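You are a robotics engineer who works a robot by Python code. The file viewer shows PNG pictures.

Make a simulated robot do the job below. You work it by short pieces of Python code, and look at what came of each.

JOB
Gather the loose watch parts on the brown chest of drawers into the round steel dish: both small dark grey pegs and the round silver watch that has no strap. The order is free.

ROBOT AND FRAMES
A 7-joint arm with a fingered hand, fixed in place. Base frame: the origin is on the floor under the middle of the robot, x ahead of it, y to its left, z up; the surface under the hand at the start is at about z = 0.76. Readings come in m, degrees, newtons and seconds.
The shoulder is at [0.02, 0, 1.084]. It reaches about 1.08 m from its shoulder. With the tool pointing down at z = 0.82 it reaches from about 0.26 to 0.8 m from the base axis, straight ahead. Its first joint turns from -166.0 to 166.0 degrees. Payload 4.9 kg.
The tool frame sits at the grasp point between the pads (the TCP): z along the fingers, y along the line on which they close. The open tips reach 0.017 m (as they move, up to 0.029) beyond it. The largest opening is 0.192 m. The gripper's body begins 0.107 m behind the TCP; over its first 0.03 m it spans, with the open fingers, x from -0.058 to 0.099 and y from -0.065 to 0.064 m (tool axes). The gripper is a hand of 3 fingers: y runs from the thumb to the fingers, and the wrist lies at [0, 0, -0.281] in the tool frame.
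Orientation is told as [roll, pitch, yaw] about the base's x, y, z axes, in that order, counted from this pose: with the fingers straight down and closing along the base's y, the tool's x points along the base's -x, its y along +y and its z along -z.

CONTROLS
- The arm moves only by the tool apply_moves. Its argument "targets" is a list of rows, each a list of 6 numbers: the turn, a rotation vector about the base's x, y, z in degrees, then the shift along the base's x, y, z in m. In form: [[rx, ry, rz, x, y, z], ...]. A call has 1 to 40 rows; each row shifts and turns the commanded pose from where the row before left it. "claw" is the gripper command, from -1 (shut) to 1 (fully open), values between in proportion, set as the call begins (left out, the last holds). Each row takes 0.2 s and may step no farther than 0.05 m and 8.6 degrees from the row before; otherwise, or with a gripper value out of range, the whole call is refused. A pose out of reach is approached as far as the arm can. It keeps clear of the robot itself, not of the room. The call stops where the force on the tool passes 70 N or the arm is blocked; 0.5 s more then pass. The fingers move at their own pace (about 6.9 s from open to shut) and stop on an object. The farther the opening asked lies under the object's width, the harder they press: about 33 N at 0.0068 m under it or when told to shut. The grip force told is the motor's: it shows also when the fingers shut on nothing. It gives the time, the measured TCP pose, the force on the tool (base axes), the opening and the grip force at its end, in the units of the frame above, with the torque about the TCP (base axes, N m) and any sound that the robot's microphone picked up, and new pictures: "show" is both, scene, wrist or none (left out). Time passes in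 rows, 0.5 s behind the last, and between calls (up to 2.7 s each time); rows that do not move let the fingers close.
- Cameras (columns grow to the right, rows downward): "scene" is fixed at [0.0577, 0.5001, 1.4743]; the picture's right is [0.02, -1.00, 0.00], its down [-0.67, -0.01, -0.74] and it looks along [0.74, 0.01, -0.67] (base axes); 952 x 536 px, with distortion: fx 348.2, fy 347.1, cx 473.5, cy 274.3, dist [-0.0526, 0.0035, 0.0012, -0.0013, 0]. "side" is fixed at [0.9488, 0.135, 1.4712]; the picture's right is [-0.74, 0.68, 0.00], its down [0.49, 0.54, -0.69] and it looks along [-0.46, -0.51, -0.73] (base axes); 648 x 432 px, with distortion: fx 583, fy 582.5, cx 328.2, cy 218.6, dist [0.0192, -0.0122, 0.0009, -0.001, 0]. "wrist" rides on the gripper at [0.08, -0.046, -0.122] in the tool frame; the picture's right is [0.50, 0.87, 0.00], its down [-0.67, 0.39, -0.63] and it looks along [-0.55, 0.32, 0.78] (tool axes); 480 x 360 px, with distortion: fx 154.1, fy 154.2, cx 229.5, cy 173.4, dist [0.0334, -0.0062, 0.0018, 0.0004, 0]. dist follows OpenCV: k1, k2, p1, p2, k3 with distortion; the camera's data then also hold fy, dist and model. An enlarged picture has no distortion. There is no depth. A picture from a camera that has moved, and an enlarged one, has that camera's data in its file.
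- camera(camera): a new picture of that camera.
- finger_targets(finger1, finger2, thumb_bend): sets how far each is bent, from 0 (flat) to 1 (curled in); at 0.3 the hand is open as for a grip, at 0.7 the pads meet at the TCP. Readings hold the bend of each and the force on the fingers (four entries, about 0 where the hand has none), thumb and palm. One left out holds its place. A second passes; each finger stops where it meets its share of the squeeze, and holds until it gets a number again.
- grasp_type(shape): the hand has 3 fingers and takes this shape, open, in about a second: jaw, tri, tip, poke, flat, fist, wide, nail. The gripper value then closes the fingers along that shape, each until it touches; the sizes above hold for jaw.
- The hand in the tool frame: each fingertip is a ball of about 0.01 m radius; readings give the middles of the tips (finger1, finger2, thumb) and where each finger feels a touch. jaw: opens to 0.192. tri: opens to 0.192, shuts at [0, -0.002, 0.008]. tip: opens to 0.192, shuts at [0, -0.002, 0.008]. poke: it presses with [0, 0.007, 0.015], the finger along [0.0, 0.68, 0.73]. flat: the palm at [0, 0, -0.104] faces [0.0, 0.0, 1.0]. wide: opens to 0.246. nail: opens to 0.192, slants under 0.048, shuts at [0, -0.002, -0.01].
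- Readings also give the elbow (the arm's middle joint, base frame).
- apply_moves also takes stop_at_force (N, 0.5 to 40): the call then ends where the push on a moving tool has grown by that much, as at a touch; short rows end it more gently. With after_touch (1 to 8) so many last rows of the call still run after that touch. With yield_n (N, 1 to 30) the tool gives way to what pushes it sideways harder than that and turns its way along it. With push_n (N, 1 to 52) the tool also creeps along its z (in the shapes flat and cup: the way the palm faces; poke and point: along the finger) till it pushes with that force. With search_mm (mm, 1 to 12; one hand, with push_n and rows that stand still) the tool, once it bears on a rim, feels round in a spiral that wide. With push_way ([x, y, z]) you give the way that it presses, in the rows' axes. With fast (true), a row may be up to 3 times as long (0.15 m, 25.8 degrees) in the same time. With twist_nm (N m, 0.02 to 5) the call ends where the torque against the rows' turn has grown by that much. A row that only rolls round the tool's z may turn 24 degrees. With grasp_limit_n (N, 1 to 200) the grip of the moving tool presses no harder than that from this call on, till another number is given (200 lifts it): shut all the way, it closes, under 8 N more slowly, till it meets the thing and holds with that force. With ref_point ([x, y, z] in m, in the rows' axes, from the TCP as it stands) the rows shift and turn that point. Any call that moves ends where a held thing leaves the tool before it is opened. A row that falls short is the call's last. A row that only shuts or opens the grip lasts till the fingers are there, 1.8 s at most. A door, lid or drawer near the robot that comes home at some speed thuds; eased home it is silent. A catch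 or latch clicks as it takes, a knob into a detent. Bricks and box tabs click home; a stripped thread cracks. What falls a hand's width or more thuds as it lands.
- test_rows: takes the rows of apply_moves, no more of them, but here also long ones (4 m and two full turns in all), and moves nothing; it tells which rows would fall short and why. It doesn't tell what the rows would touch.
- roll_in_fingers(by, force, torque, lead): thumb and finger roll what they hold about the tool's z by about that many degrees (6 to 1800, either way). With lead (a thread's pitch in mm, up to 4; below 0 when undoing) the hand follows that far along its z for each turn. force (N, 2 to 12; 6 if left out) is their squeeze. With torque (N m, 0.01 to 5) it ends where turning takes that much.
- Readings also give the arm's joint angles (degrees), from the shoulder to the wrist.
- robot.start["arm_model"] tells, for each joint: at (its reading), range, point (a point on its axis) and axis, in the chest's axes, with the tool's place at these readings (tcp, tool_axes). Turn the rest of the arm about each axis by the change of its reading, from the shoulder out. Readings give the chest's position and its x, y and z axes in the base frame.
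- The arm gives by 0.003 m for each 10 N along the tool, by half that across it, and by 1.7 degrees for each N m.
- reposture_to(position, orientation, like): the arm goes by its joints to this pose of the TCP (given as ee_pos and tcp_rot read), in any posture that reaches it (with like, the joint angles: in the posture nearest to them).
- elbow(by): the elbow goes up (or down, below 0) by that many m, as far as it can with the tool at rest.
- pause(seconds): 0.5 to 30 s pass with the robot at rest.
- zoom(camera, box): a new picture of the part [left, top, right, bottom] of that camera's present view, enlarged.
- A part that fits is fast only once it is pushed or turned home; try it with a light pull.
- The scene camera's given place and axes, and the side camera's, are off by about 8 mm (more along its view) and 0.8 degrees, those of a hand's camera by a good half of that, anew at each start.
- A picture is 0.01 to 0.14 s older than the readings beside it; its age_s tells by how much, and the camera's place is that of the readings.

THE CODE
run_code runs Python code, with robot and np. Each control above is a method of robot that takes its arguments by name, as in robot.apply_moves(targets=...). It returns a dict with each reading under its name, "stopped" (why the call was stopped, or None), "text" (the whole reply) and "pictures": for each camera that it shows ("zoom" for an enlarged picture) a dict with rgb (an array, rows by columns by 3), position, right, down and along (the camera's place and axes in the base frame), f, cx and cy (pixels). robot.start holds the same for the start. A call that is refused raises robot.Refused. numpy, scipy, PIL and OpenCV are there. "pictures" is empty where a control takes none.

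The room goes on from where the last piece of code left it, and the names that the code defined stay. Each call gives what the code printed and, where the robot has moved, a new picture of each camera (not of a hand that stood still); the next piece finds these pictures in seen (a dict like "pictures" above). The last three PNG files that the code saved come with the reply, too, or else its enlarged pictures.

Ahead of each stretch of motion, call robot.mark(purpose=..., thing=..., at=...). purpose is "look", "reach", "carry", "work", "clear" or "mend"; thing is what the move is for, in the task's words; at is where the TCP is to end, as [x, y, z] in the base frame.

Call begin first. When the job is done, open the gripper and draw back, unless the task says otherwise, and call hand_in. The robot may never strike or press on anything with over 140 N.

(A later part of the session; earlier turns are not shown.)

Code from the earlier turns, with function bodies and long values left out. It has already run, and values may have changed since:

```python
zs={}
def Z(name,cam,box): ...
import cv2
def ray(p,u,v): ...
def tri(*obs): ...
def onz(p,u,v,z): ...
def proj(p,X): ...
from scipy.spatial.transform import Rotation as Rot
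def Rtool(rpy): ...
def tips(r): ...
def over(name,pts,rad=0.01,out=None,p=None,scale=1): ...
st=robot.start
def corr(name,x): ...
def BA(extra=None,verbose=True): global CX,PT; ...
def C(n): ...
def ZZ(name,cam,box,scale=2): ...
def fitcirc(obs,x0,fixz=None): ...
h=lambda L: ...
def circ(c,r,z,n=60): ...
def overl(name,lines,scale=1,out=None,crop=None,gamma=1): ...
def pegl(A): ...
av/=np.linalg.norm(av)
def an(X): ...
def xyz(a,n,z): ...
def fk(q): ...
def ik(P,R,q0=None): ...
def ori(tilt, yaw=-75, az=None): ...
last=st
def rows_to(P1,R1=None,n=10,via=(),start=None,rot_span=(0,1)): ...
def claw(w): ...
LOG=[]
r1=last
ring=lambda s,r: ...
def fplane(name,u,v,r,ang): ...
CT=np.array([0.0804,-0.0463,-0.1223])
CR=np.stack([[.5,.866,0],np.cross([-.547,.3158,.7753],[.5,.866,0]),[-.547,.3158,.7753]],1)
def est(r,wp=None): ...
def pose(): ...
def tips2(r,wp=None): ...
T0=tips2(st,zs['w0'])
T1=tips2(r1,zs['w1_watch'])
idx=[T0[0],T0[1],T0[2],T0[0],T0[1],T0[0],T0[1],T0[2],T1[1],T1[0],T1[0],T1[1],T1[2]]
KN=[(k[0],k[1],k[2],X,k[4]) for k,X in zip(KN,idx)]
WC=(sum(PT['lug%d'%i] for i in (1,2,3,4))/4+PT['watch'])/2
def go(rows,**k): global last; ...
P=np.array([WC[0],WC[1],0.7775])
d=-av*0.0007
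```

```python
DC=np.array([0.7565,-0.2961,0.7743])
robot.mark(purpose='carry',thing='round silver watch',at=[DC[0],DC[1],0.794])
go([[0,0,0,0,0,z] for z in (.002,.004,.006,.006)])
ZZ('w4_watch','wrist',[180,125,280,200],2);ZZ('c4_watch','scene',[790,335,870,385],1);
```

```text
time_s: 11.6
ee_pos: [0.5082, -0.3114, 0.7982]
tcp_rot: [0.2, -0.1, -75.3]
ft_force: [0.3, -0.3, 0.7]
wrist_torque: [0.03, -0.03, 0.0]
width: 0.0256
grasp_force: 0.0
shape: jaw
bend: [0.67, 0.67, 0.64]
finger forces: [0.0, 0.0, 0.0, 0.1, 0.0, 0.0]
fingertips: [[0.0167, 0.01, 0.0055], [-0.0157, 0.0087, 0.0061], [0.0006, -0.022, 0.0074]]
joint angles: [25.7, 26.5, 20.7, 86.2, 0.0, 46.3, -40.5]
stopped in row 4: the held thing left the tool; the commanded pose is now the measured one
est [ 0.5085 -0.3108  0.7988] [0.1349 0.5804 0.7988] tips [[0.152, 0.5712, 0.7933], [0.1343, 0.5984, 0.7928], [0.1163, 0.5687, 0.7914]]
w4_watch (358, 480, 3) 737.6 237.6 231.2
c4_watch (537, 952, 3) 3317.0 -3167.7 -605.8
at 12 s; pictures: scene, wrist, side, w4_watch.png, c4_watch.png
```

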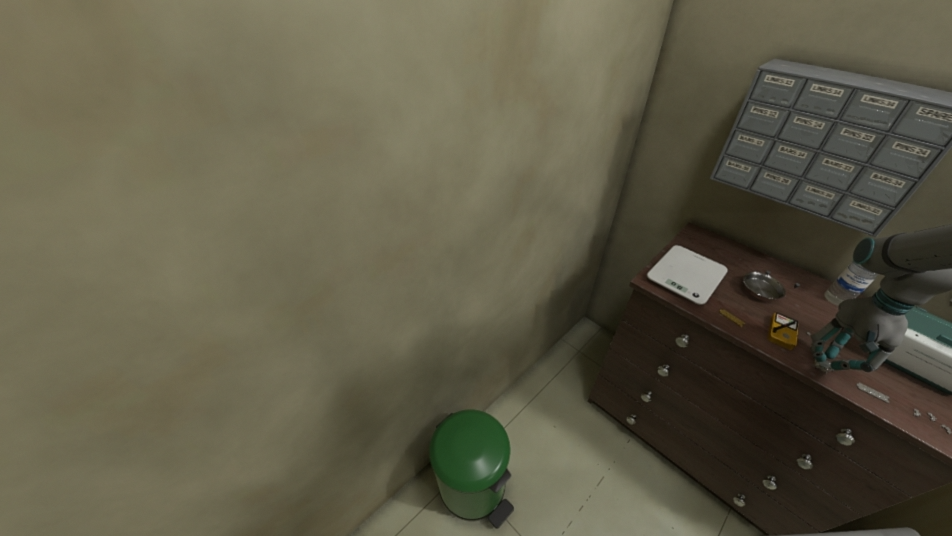

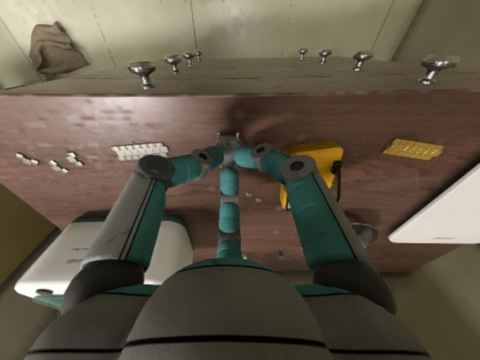

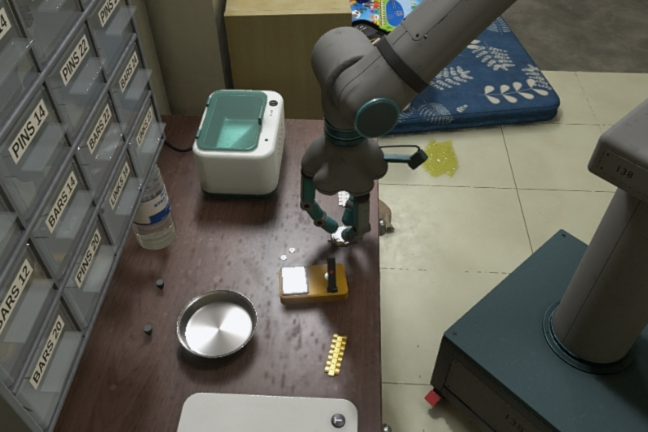

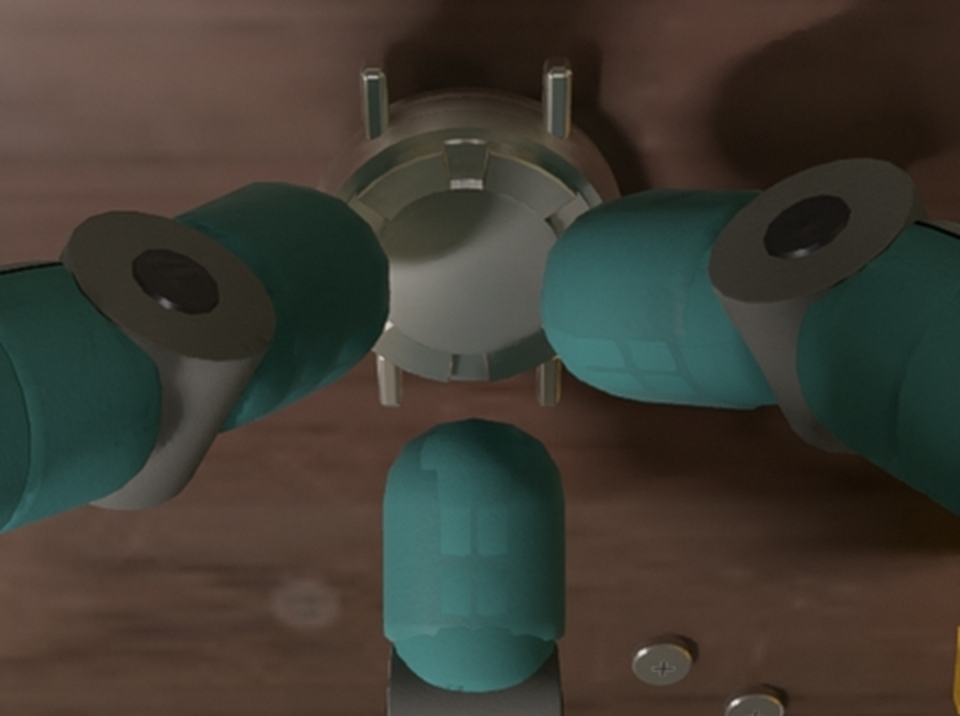

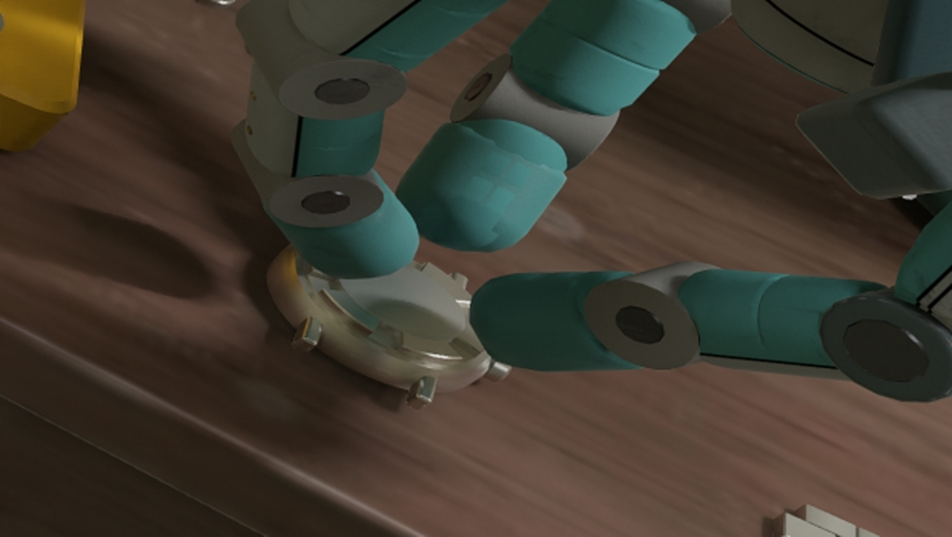

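```python
print('cleaner base',[an(onz(C('s_cab2'),u/2,v/2,.7614)) for u,v in [(900,598),(1170,606),(1210,570)]])
print('cleaner top',an(tri((C('s_cab2'),1161/2,348/2),(C('w0'),132.5,46))[0]))
print('tester',[an(onz(C('w_watch'),u,v,.7614)) for u,v in [(315,301),(170,357)]])
print('front edge',[an(onz(C('w_watch'),u,v,.7614)) for u,v in [(442,0),(467,350)]])
lg=[onz(C('w4_watch'),u/2,v/2,.7675) for u,v in [(373,72),(558,68),(391,403),(548,403)]];print([an(x) for x in lg],an(np.mean(lg,0)),an(onz(C('w4_watch'),467/2,274/2,.7735)))
lg=[onz(C('w2_watch'),u/2,v/2,.7675) for u,v in [(357,165),(558,163),(379,508),(548,508)]];print([an(x) for x in lg],an(np.mean(lg,0)),an(onz(C('w2_watch'),461/2,379/2,.7735)))
Z('s_front','side',[300,210,396,274]);
```

```text
cleaner base [array([0.0497, 0.8177, 0.7614]), array([0.049 , 0.7101, 0.7614]), array([0.0279, 0.6963, 0.7614])]
cleaner top [0.015  0.7103 0.8646]
tester [array([0.2019, 0.579 , 0.7614]), array([0.2093, 0.6414, 0.7614])]
front edge [array([0.1121, 0.5203, 0.7614]), array([0.2394, 0.5223, 0.7614])]
[array([0.1241, 0.5557, 0.7675]), array([0.1448, 0.5556, 0.7675]), array([0.1237, 0.6023, 0.7675]), array([0.1444, 0.6026, 0.7675])] [0.1342 0.579  0.7675] [0.1342 0.5787 0.7735]
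[array([0.1242, 0.5583, 0.7675]), array([0.1448, 0.5585, 0.7675]), array([0.1236, 0.6052, 0.7675]), array([0.1443, 0.6057, 0.7675])] [0.1342 0.5819 0.7675] [0.1344 0.5814 0.7735]
s_front (436, 648, 3) 3932.8 190.4 60.1
at 12 s; pictures: s_front.png
```

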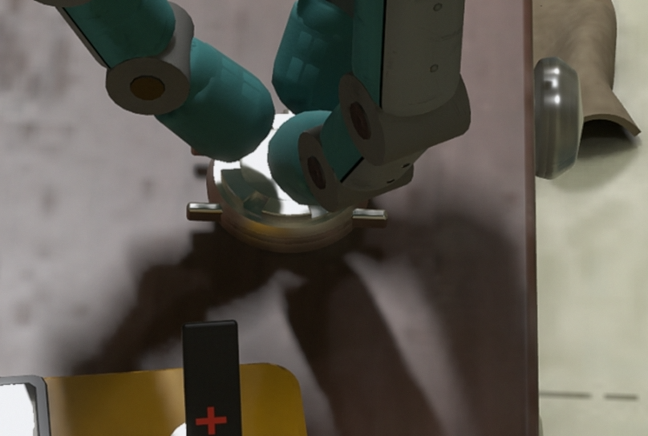

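```python
WC=xyz(0.1342,0.579,0.768)
robot.mark(purpose='mend',thing='round silver watch',at=[WC[0],WC[1],0.780])
last=robot.grasp_type(shape='nail');print(last['text'])
nrow=int(np.ceil(abs(last['width']-0.048)/0.192*6.9/0.2))
go([[0]*6]*max(2,min(nrow,3)),claw=claw(0.048),grasp_limit_n=200)
```

```text
time_s: 13.2
ee_pos: [0.5082, -0.3114, 0.7983]
tcp_rot: [0.2, 0.0, -75.3]
ft_force: [0.8, -0.1, -0.4]
wrist_torque: [0.0, 0.0, 0.01]
width: 0.1826
grasp_force: 0.1
shape: nail
bend: [0.33, 0.31, 0.32]
finger forces: [0.1, 0.0, 0.1, 0.1, 0.0, 0.1]
fingertips: [[0.0853, 0.0493, 0.0113], [-0.0888, 0.0514, 0.0086], [0.0005, -0.1008, 0.0097]]
joint angles: [25.7, 26.5, 20.7, 86.1, 0.0, 46.4, -40.5]
elbow: [0.2373, -0.1009, 1.3398]
chest position: [0.0003, 0.0001, 1.0847]
chest axes: [[1.0, 0.0002, -0.0001], [-0.0002, 1.0, 0.0], [0.0001, 0.0, 1.0]]
time_s: 16.4
ee_pos: [0.5082, -0.3114, 0.7983]
tcp_rot: [0.2, 0.0, -75.3]
ft_force: [0.3, 0.0, 0.2]
mean force: [0.08, -0.05, 0.01]
wrist_torque: [0.0, -0.04, -0.03]
width: 0.0482
grasp_force: 0.0
shape: nail
bend: [0.65, 0.65, 0.52]
finger forces: [0.1, 0.0, 0.0, 0.1, 0.1, 0.0]
fingertips: [[0.0291, 0.0173, -0.0098], [-0.0287, 0.0174, -0.0103], [-0.0002, -0.0343, -0.0101]]
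joint angles: [25.7, 26.5, 20.7, 86.1, 0.0, 46.4, -40.5]
est [ 0.5086 -0.3108  0.7992] [0.1349 0.5806 0.7992] tips [[0.1647, 0.5644, 0.809], [0.1352, 0.6142, 0.8096], [0.1053, 0.5632, 0.8092]]
at 16 s; pictures: scene, wrist, side
```

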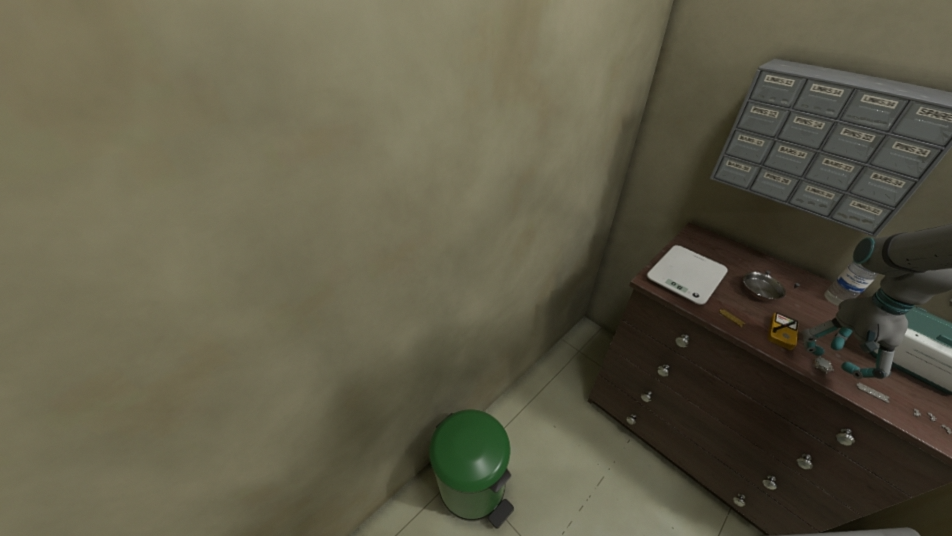

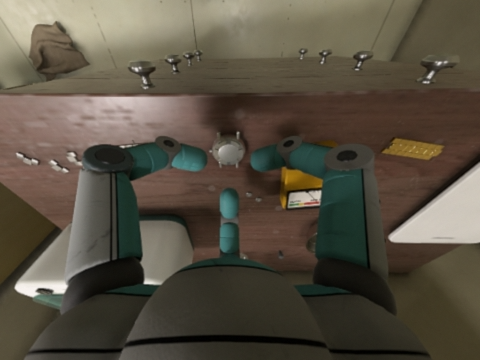

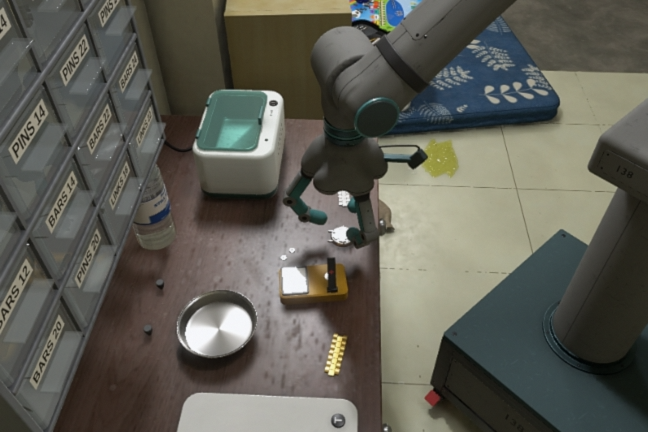

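```python
r5=last
ZZ('s5_hand','side',[270,160,410,270],2);ZZ('c5_hand','scene',[780,315,900,390],1);ZZ('w5_watch','wrist',[150,115,310,235],2)
over('s5_hand',tips2(r5,zs['w5_watch']),p=C('s5_hand'),scale=2,out='s5_hand.png')
```

```text
s5_hand (436, 648, 3) 2310.2 277.1 232.3
c5_hand (537, 952, 3) 2207.6 -2035.2 -268.4
w5_watch (358, 480, 3) 462.9 238.5 174.7
at 16 s; pictures: c5_hand.png, w5_watch.png, s5_hand.png
```

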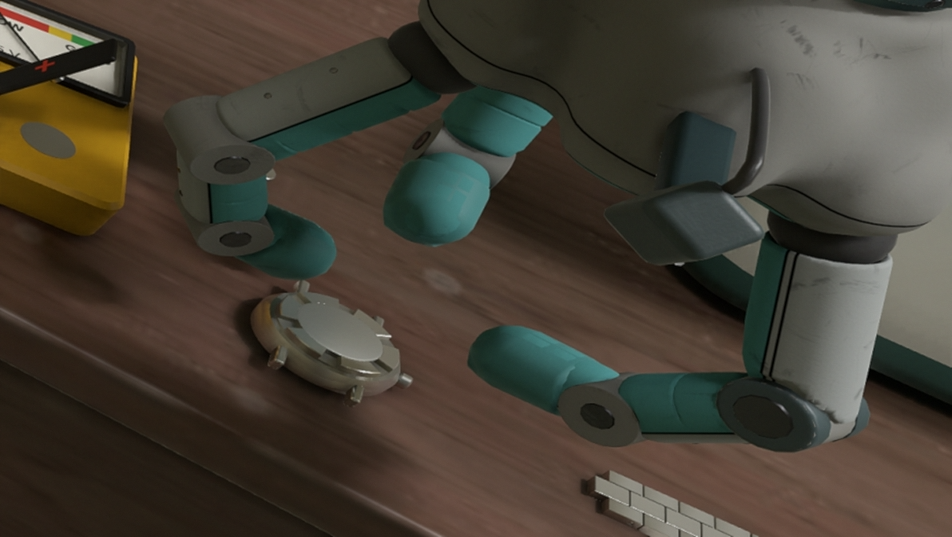

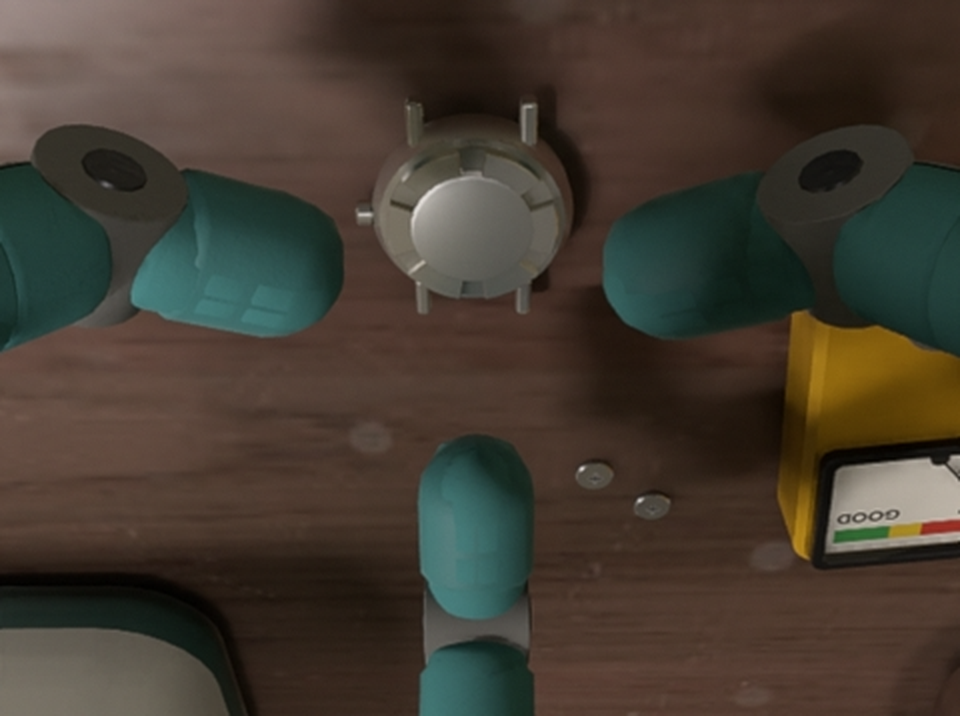

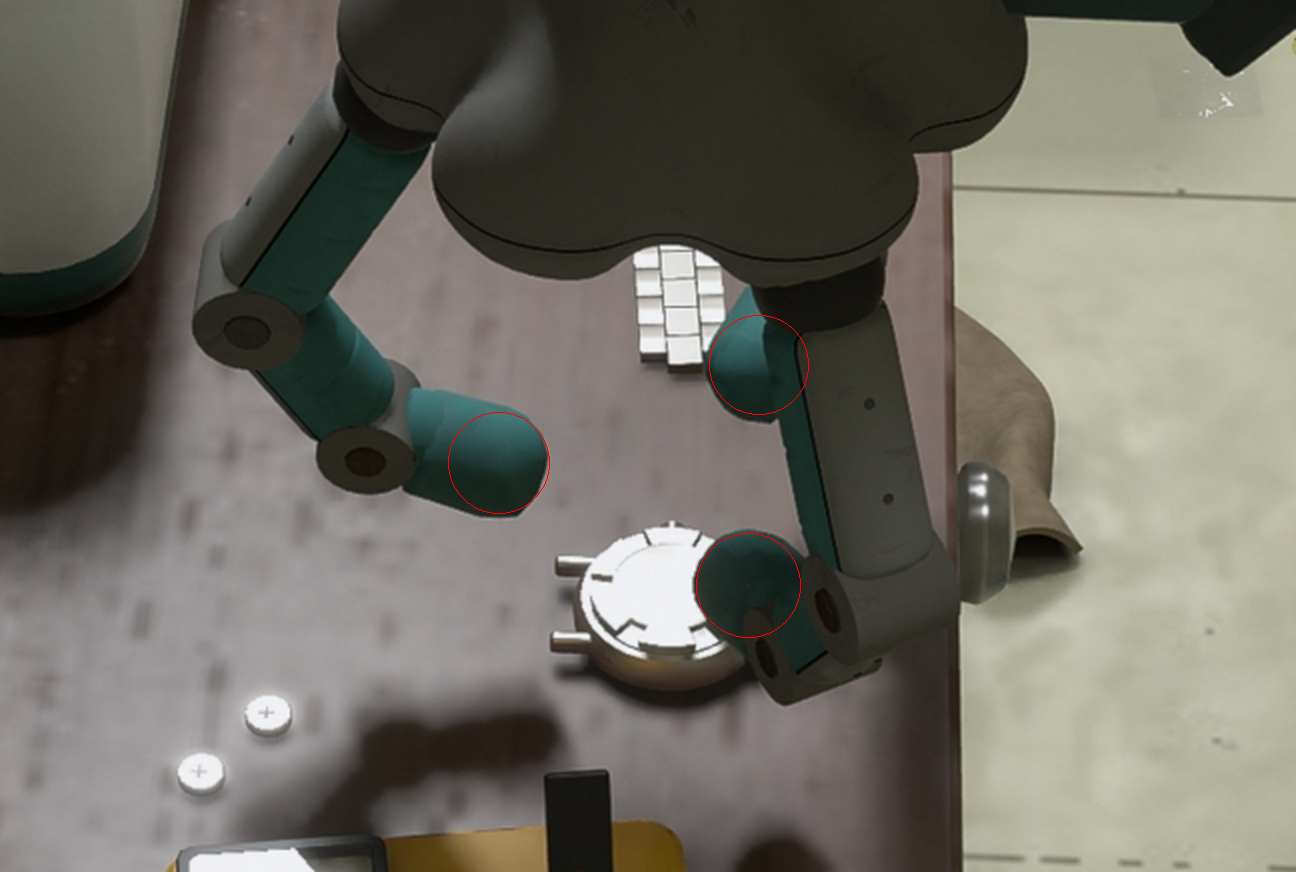

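```python
print([fplane('s5_hand',u/2,v/2,r5,150) for u,v in [(247,332),(365,461)]],[fplane('c5_hand',u,v,r5,270) for u,v in [(762,416),(597,415)]])
P=np.array([WC[0],WC[1],0.7605])-av*0.0005
robot.mark(purpose='mend',thing='round silver watch',at=[WC[0],WC[1],0.763])
go(rows_to(P,None,10,via=[P+[0,0,.02]]),stop_at_force=2.5)
ZZ('w6_watch','wrist',[180,125,280,200],2);ZZ('c6_watch','scene',[790,340,870,390],1);
```

```text
[array([ 0.0807, -0.0537]), array([ 0.059 , -0.0195])] [array([ 0.08  , -0.0536]), array([ 0.0589, -0.0192])]
time_s: 18.7
ee_pos: [0.5068, -0.3116, 0.7587]
tcp_rot: [0.2, -0.1, -75.3]
ft_force: [0.3, -1.2, 1.2]
wrist_torque: [0.0, 0.0, 0.02]
width: 0.0482
grasp_force: 0.1
shape: nail
bend: [0.65, 0.65, 0.52]
finger forces: [0.0, 0.0, 0.0, 0.0, 0.9, 0.1]
fingertips: [[0.0291, 0.0173, -0.0098], [-0.0287, 0.0174, -0.0103], [-0.0002, -0.0343, -0.0101]]
touch: [-, -, [0.0018, -0.0318, -0.0011]]
joint angles: [25.7, 29.6, 22.2, 85.1, 0.0, 42.8, -40.5]
est [ 0.5074 -0.311   0.7607] [0.1339 0.5799 0.7607] tips [[0.1636, 0.5636, 0.7704], [0.1342, 0.6134, 0.7711], [0.1043, 0.5625, 0.7706]]
w6_watch (358, 480, 3) 737.6 237.6 231.2
c6_watch (537, 952, 3) 3305.6 -3156.6 -654.2
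at 19 s; pictures: scene, wrist, side, w6_watch.png, c6_watch.png
```

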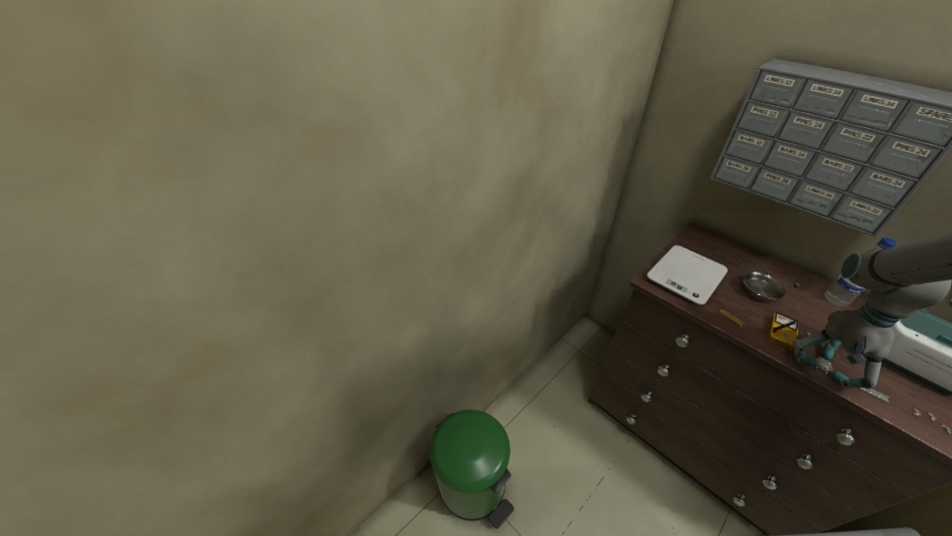

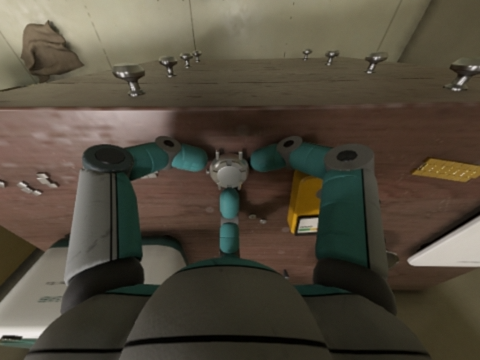

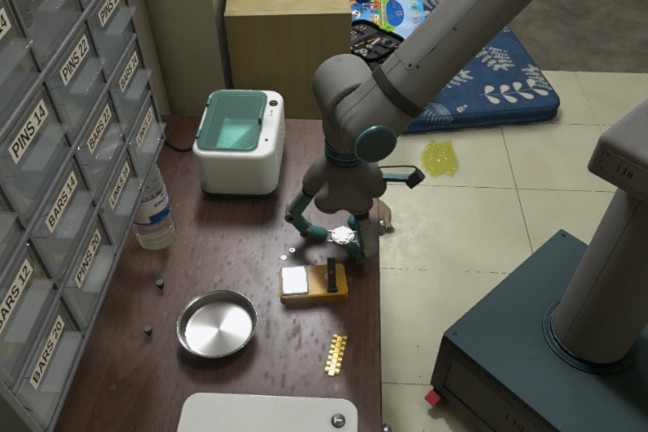

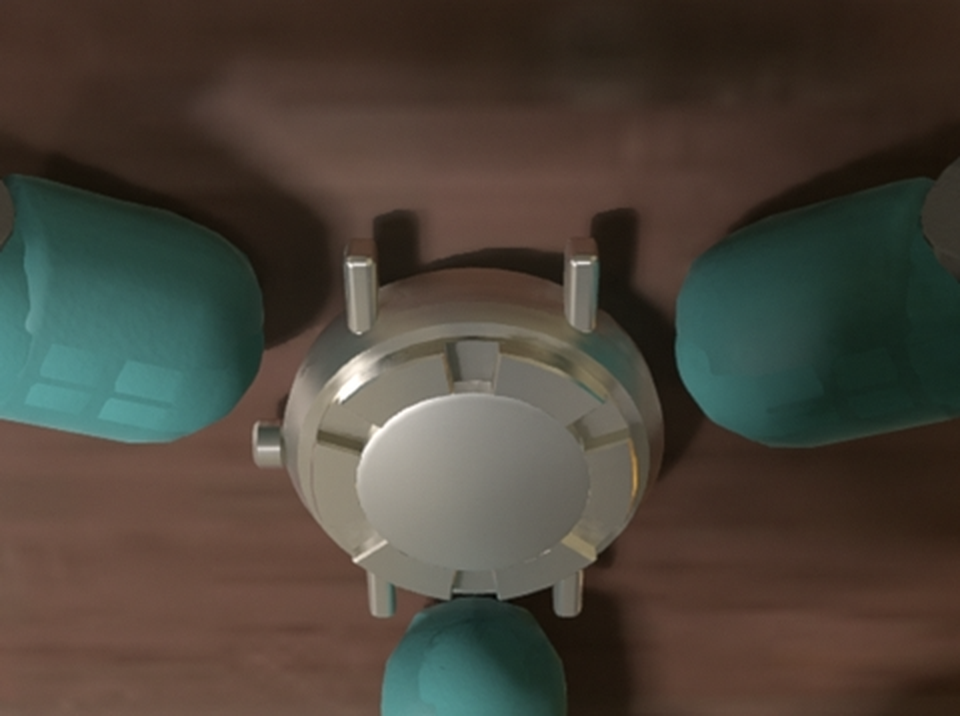

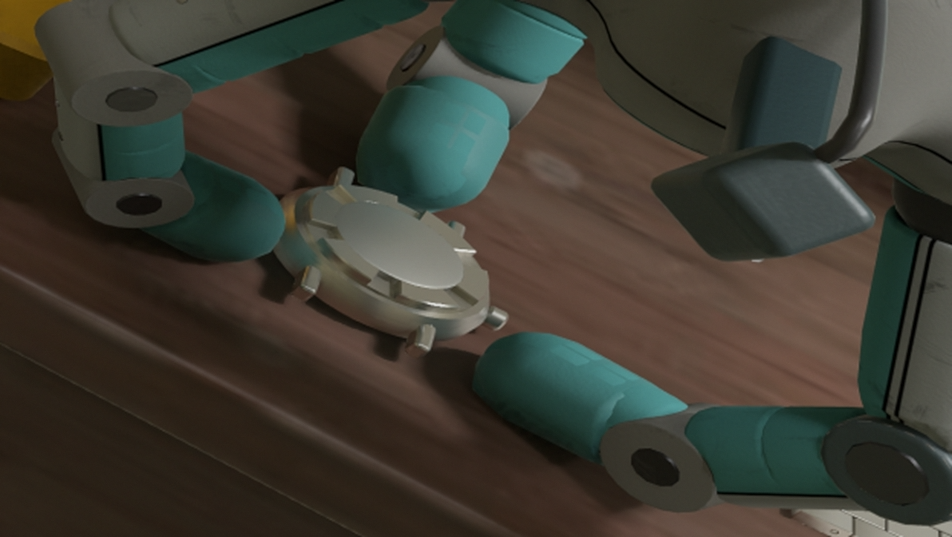

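```python
robot.mark(purpose='mend',thing='round silver watch',at=[WC[0],WC[1],0.760])
last=robot.apply_moves(targets=[[0]*6]*2,push_n=3);print(last['text'])
go([[0]*6]*5,claw=-1,grasp_limit_n=7,push_n=3)
ZZ('w7_watch','wrist',[180,125,280,200],2);ZZ('c7_watch','scene',[790,340,870,390],1);
```

```text
time_s: 19.3
ee_pos: [0.5068, -0.3116, 0.7583]
tcp_rot: [0.1, 0.0, -75.3]
ft_force: [-1.3, 1.3, 1.9]
mean force: [-0.72, 0.61, 2.11]
wrist_torque: [-0.02, 0.06, 0.03]
width: 0.0482
grasp_force: 0.0
shape: nail
bend: [0.65, 0.65, 0.52]
finger forces: [0.9, 0.0, 0.0, 0.1, 2.0, 0.0]
fingertips: [[0.0292, 0.0171, -0.0116], [-0.0287, 0.0174, -0.0103], [-0.0003, -0.033, -0.0117]]
touch: [[0.0283, 0.0151, -0.0012], -, [0.0016, -0.0312, -0.0014]]
joint angles: [25.7, 29.7, 22.2, 85.0, 0.0, 42.9, -40.5]
elbow: [0.2486, -0.1111, 1.3194]
joints allow a turn about the tool's z of: [210.0, -130.0]
chest position: [0.0002, 0.0001, 1.0847]
chest axes: [[1.0, 0.0002, 0.0], [-0.0002, 1.0, 0.0], [0.0, 0.0, 1.0]]
time_s: 21.3
ee_pos: [0.5067, -0.3106, 0.7593]
tcp_rot: [0.2, 0.0, -75.3]
ft_force: [-0.1, 0.3, 2.5]
mean force: [0.12, 0.05, 2.22]
wrist_torque: [-0.01, 0.01, 0.02]
width: 0.0353
grasp_force: 7.2
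shape: nail
bend: [0.7, 0.7, 0.56]
finger forces: [5.7, 6.4, 0.0, 0.0, 5.3, 0.0]
fingertips: [[0.0221, 0.0127, -0.0112], [-0.0238, 0.0134, -0.0106], [0.0, -0.0267, -0.011]]
touch: [[0.0155, 0.0095, -0.0081], [-0.0169, 0.009, -0.0102], [0.0007, -0.0201, -0.0081]]
joint angles: [25.8, 29.7, 22.3, 85.0, 0.0, 42.7, -40.5]
est [ 0.5071 -0.311   0.7597] [0.1338 0.5797 0.7597] tips [[0.156, 0.5671, 0.7709], [0.1331, 0.6069, 0.7704], [0.1108, 0.566, 0.7706]]
w7_watch (358, 480, 3) 737.6 237.6 231.2
c7_watch (537, 952, 3) 3305.6 -3156.6 -654.2
at 21 s; pictures: scene, wrist, side, w7_watch.png, c7_watch.png
```

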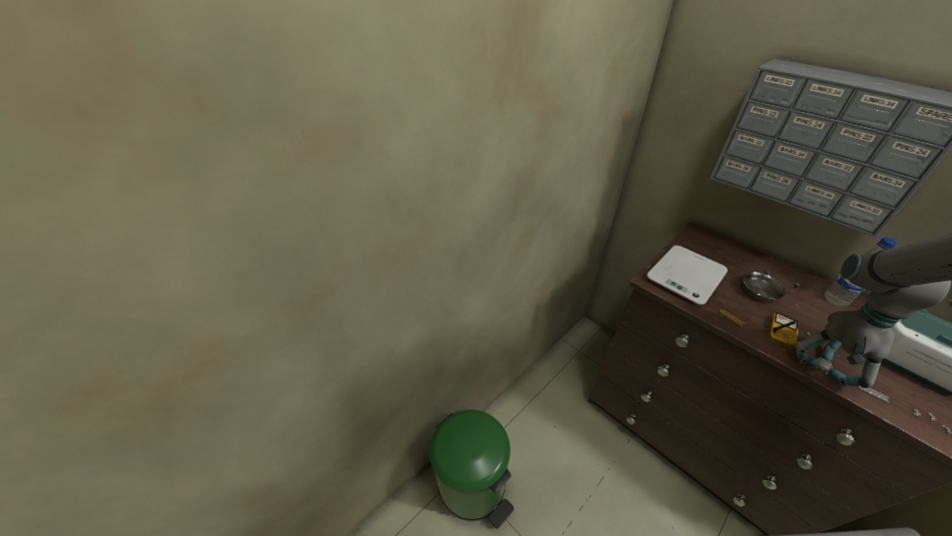

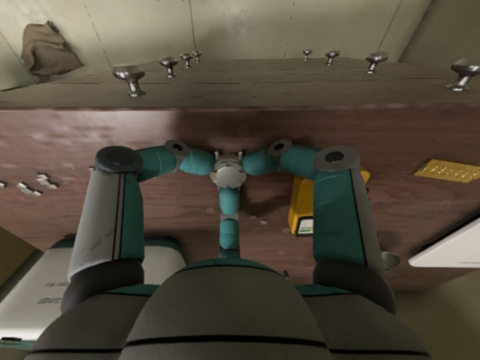

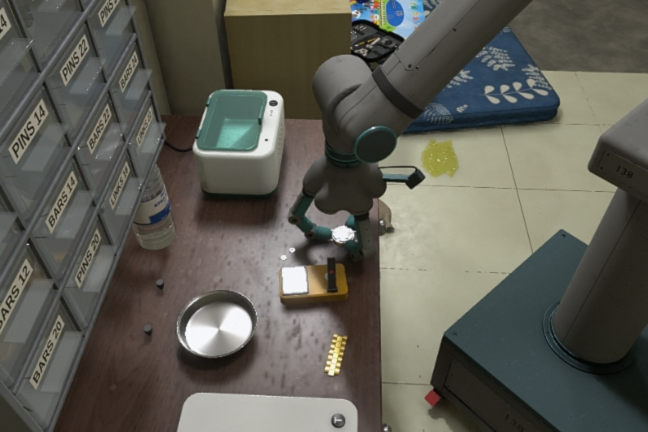

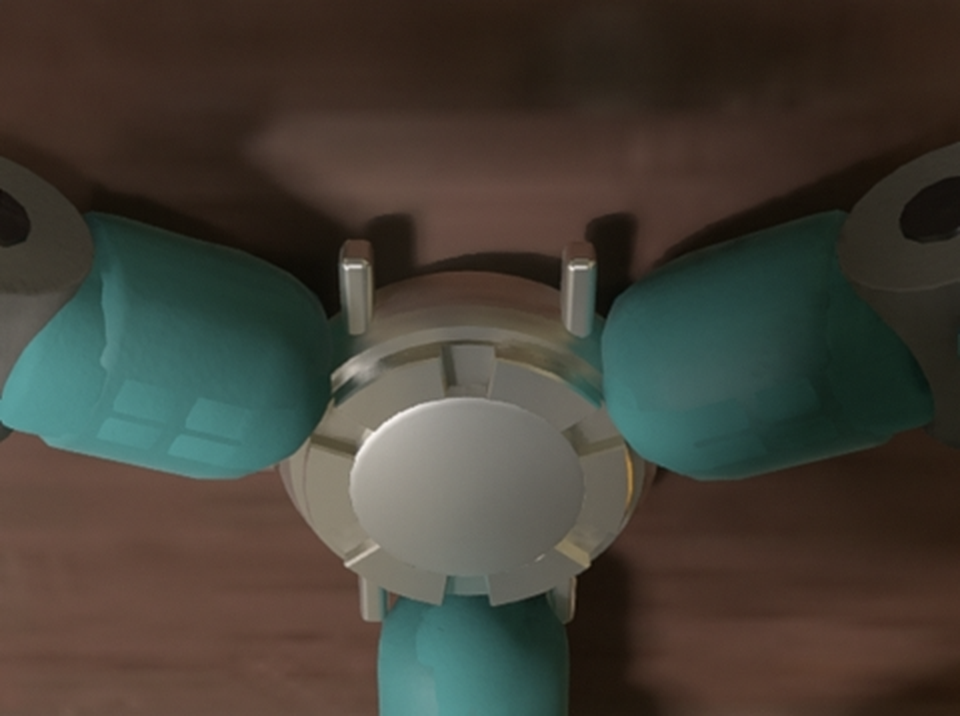

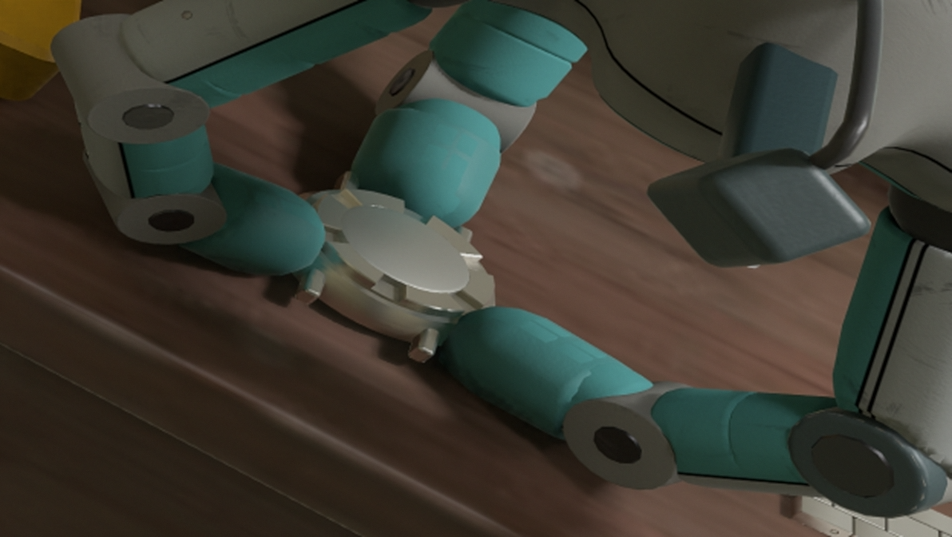

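```python
robot.mark(purpose='carry',thing='round silver watch',at=[DC[0],DC[1],0.780])
go([[0,0,0,0,0,z] for z in (.004,.008,.008)]+[[0]*6]*2)
ZZ('w8_watch','wrist',[180,125,280,200],2);ZZ('c8_watch','scene',[790,335,870,385],1);
```

```text
time_s: 22.4
ee_pos: [0.5083, -0.3109, 0.7783]
tcp_rot: [0.2, 0.0, -75.3]
ft_force: [0.2, 0.2, -0.4]
mean force: [0.42, -0.08, 0.05]
wrist_torque: [0.02, 0.01, 0.02]
width: 0.0341
grasp_force: 7.0
shape: nail
bend: [0.7, 0.7, 0.56]
finger forces: [4.3, 5.1, 0.0, 0.0, 3.8, 0.0]
fingertips: [[0.0221, 0.0127, -0.0112], [-0.0218, 0.0131, -0.0116], [0.0, -0.0267, -0.011]]
touch: [[0.0155, 0.0096, -0.0036], [-0.0159, 0.0091, -0.008], [-0.0014, -0.02, -0.0039]]
joint angles: [25.7, 28.0, 21.7, 85.7, 0.0, 44.4, -40.4]
est [ 0.5079 -0.3105  0.7777] [0.1347 0.5798 0.7777] tips [[0.1569, 0.5673, 0.7889], [0.1347, 0.6052, 0.7894], [0.1117, 0.5661, 0.7886]]
w8_watch (358, 480, 3) 737.6 237.6 231.2
c8_watch (537, 952, 3) 3317.0 -3167.7 -605.8
at 22 s; pictures: scene, wrist, side, w8_watch.png, c8_watch.png
```

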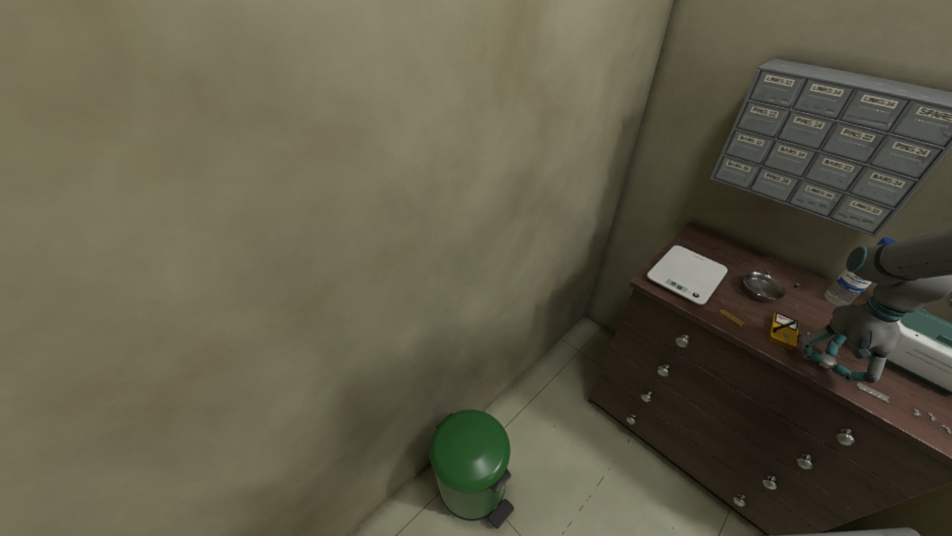

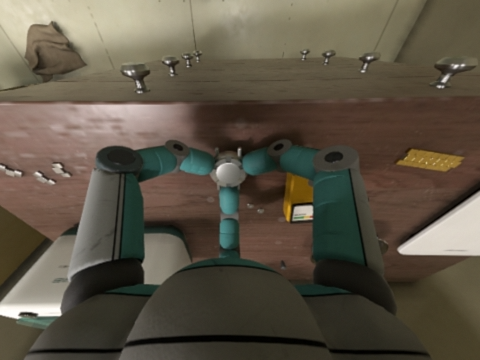

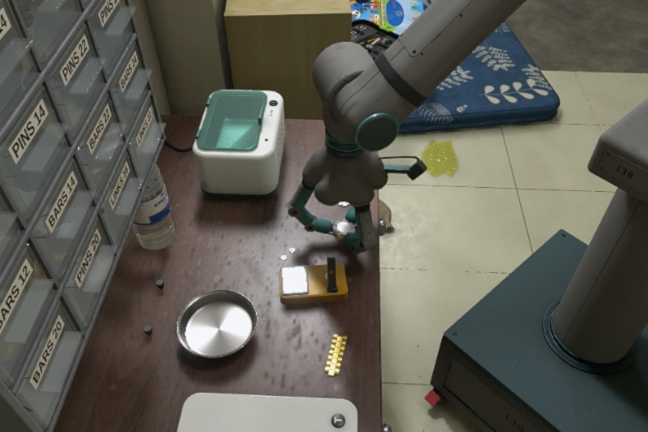

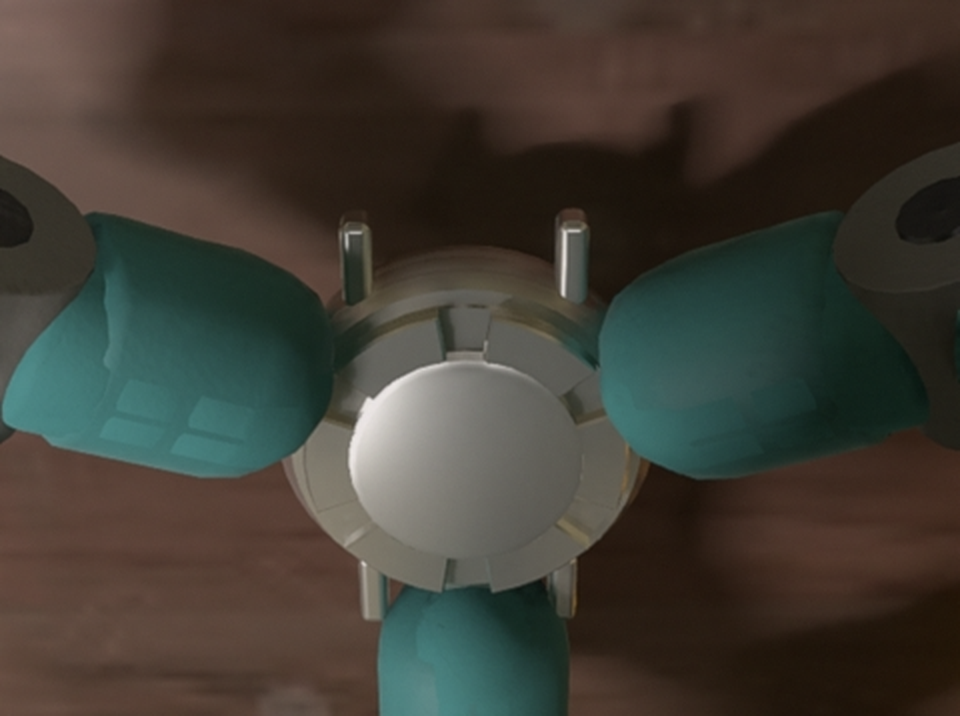

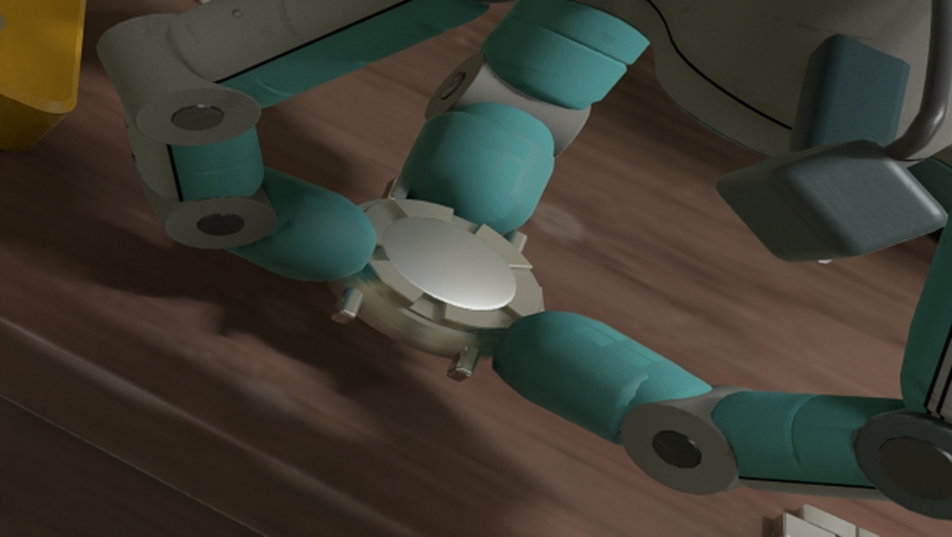

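```python
last=robot.pause(seconds=1.0);print(last['text'])
ZZ('w9_watch','wrist',[180,125,280,200],2);
g=lambda n:cv2.cvtColor(zs[n]['rgb'],cv2.COLOR_RGB2GRAY)[95:300,160:305].astype(np.float32)
print(cv2.phaseCorrelate(g('w8_watch'),g('w9_watch')))
```

```text
time_s: 23.4
ee_pos: [0.5084, -0.311, 0.7783]
tcp_rot: [0.2, 0.0, -75.3]
ft_force: [0.8, -0.8, 0.3]
mean force: [0.2, -0.03, -0.64]
wrist_torque: [0.01, -0.01, -0.02]
width: 0.0338
grasp_force: 6.8
shape: nail
bend: [0.7, 0.7, 0.56]
finger forces: [4.2, 5.0, 0.0, 0.0, 3.8, 0.1]
fingertips: [[0.0221, 0.0127, -0.0112], [-0.0218, 0.0131, -0.0116], [0.0, -0.0267, -0.011]]
touch: [[0.0167, 0.0098, -0.0029], [-0.0156, 0.0084, -0.0073], [-0.0012, -0.0202, -0.0041]]
joint angles: [25.7, 28.0, 21.7, 85.7, 0.0, 44.4, -40.4]
elbow: [0.2464, -0.1062, 1.3311]
chest position: [0.0003, 0.0001, 1.0847]
chest axes: [[1.0, 0.0002, -0.0001], [-0.0002, 1.0, 0.0], [0.0001, 0.0, 1.0]]
w9_watch (358, 480, 3) 737.6 237.6 231.2
((0.017776464614883025, 0.02608334749277219), 0.9867505598656925)
at 23 s; pictures: scene, wrist, side, w9_watch.png
```

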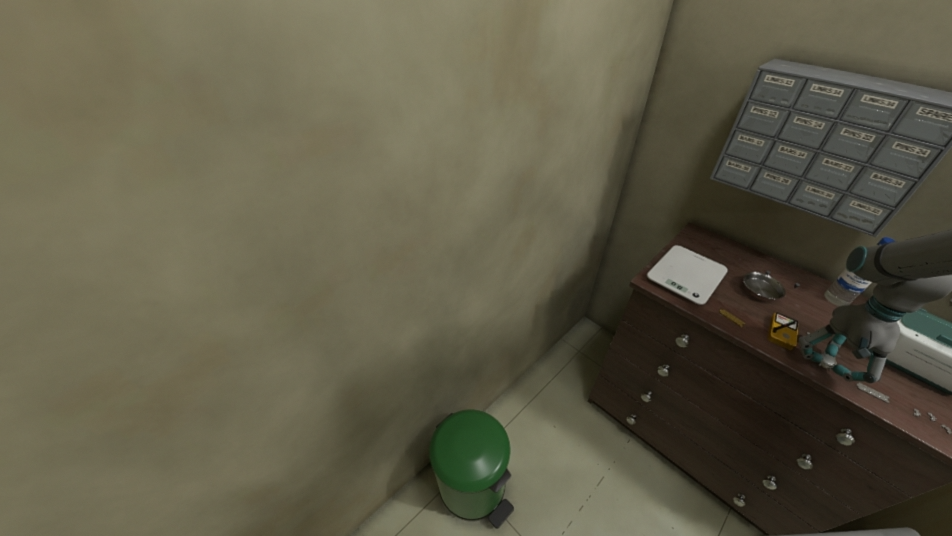

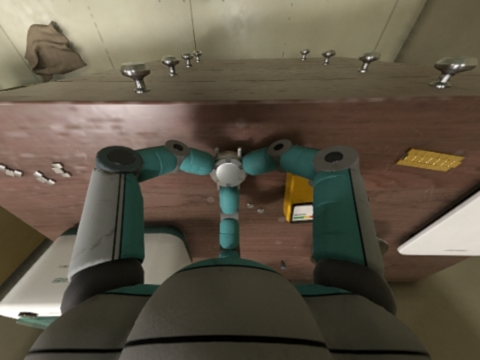

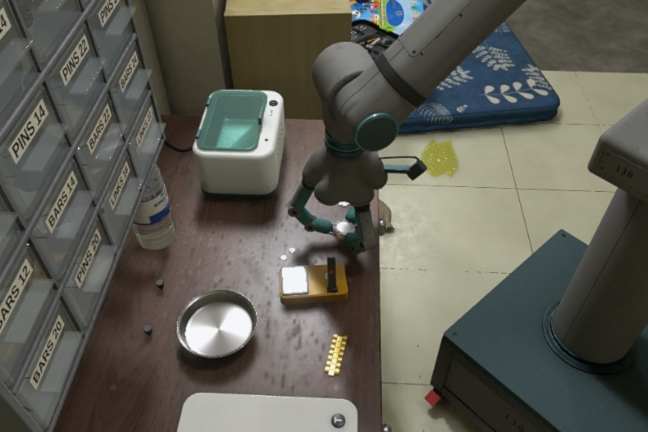

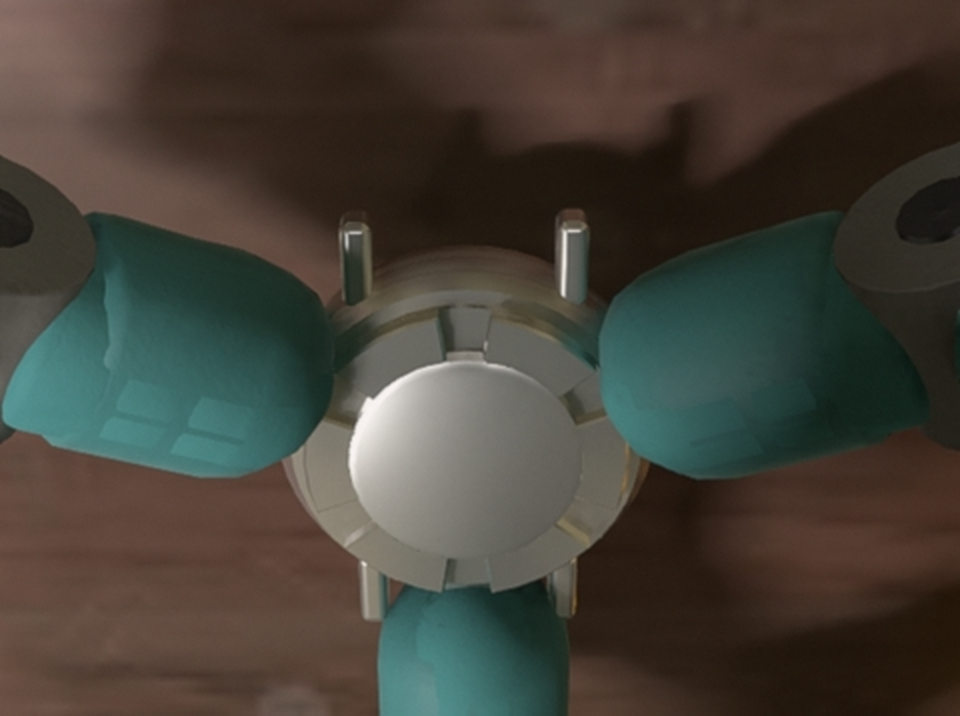

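```python
def dbox(p,lo,hi): return np.linalg.norm(np.maximum(np.maximum(np.array(lo)-p,p-np.array(hi)),0))
def dseg(p,a,b): a=np.array(a);b=np.array(b);t=np.clip((p-a)@(b-a)/((b-a)@(b-a)),0,1);return np.linalg.norm(p-a-t*(b-a))
Dan=an(DC)
OB={'tester':lambda p:dbox(p,[.195,.57,.7],[.268,.675,.786]),
 'tarm':lambda p:dseg(p,[.255,.595,.785],[.231,.595,.831])-.008,
 'cleaner':lambda p:dbox(p,[-.2,.69,.7],[.058,.83,.875]),
 'bottle':lambda p:dseg(p,[.141,.877,.76],[.141,.877,.945])-.034,
 'cab':lambda p:min(dbox(p,[.185,.807,1.002],[.58,1,1.35]),dbox(p,[.2,.792,1.04],[.56,1,1.3])),
 'scale':lambda p:dbox(p,[.395,.55,.7],[.56,.78,.785]),
 'rim':lambda p:np.hypot(np.hypot(*(p[:2]-Dan[:2]))-.0535,p[2]-.79)-.001,
 'top':lambda p:p[2]-.7614}
def handsph(P,R,shape,rt,q):
    S=[]
    for nm,ang in [('f1',30),('f2',150),('th',270)]:
        e=np.array([np.cos(np.radians(ang)),np.sin(np.radians(ang)),0])
        J=[(rt,-.010),(rt+.025,-.019),(.08-(.034-rt)*.45,-.0525),(.048,-.104)] if shape=='nail' else [(rt,.007),(rt+.021,-.010),(.07-(.037-rt)*.3,-.048),(.048,-.104)]
        for i in range(3):
            for t in (0,.5):
                r,z=np.array(J[i])*(1-t)+np.array(J[i+1])*t;S.append((nm+str(i+t),P+R@(e*r+[0,0,z]),[.01,.012,.015][i]))
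    S+=[('body',P+R@[.047*np.cos(a),.047*np.sin(a),-.12],.021) for a in np.radians(np.arange(30,390,60))]
    S+=[('body2',P+R@[0,0,z],r) for z,r in [(-.145,.05),(-.18,.036),(-.21,.036),(-.245,.04)]]
    S.append(('cam',P+R@[.088,-.051,-.13],.026))
    _,_,pts,axs=fk(q);W=P+R@[0,0,-.281]
    S+=[('wrist',W+axs[5]*s,r) for s,r in [(-.014,.044),(.04,.043),(.085,.04)]]
    return S
def check(rows,shape='nail',rt=.026,skip=('top',),start=None):
    P,R=start or pose();q=np.array(last['joint angles']);best={}
    for i,row in enumerate(rows):
        P=P+row[3:];R=Rot.from_rotvec(row[:3],degrees=True).as_matrix()@R;q,e=ik(P,R,q)
        if e>1: print('reach',i,e)
        for nm,X,r in handsph(P,R,shape,rt,q):
            for k,f in OB.items():
                d=f(an(X))-r
                if k not in skip and (k not in best or d<best[k][0]): best[k]=(round(float(d),4),nm,i)
    print(best,q.round(0))
P=np.array([DC[0],DC[1],0.805])
rows=rows_to(P,ori(4,-75),18,via=[xyz(.13,.62,.835),xyz(.22,.745,.835)])
check(rows);print(robot.test_rows(targets=rows)['text']);print(np.linalg.norm(np.array(rows)[:,3:],axis=1).round(3))
print('scale',[an(onz(robot.start['pictures']['side'],u,v,.775)) for u,v in [(195,393),(352,400)]])
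```

```text
{'tester': (0.0127, 'f11', 0), 'tarm': (0.0099, 'f11.5', 5), 'cleaner': (0.0644, 'f22', 2), 'bottle': (0.0751, 'f22', 10), 'cab': (0.0138, 'wrist', 16), 'scale': (0.0367, 'f11', 17), 'rim': (0.0193, 'th1', 17)} [ 16.  71.   1.  34.  -2.  71. -31.]
every row is in reach
fingertips at the last pose, as now bent (base frame): [[0.762, -0.271, 0.815], [0.773, -0.314, 0.818], [0.729, -0.303, 0.815]]
[0.004 0.007 0.009 0.012 0.014 0.017 0.019 0.021 0.023 0.023 0.023 0.022
 0.021 0.019 0.016 0.013 0.01  0.006]
scale [array([0.4158, 0.7644, 0.775 ]), array([0.4186, 0.5638, 0.775 ])]
at 23 s; pictures: scene, wrist, side
```

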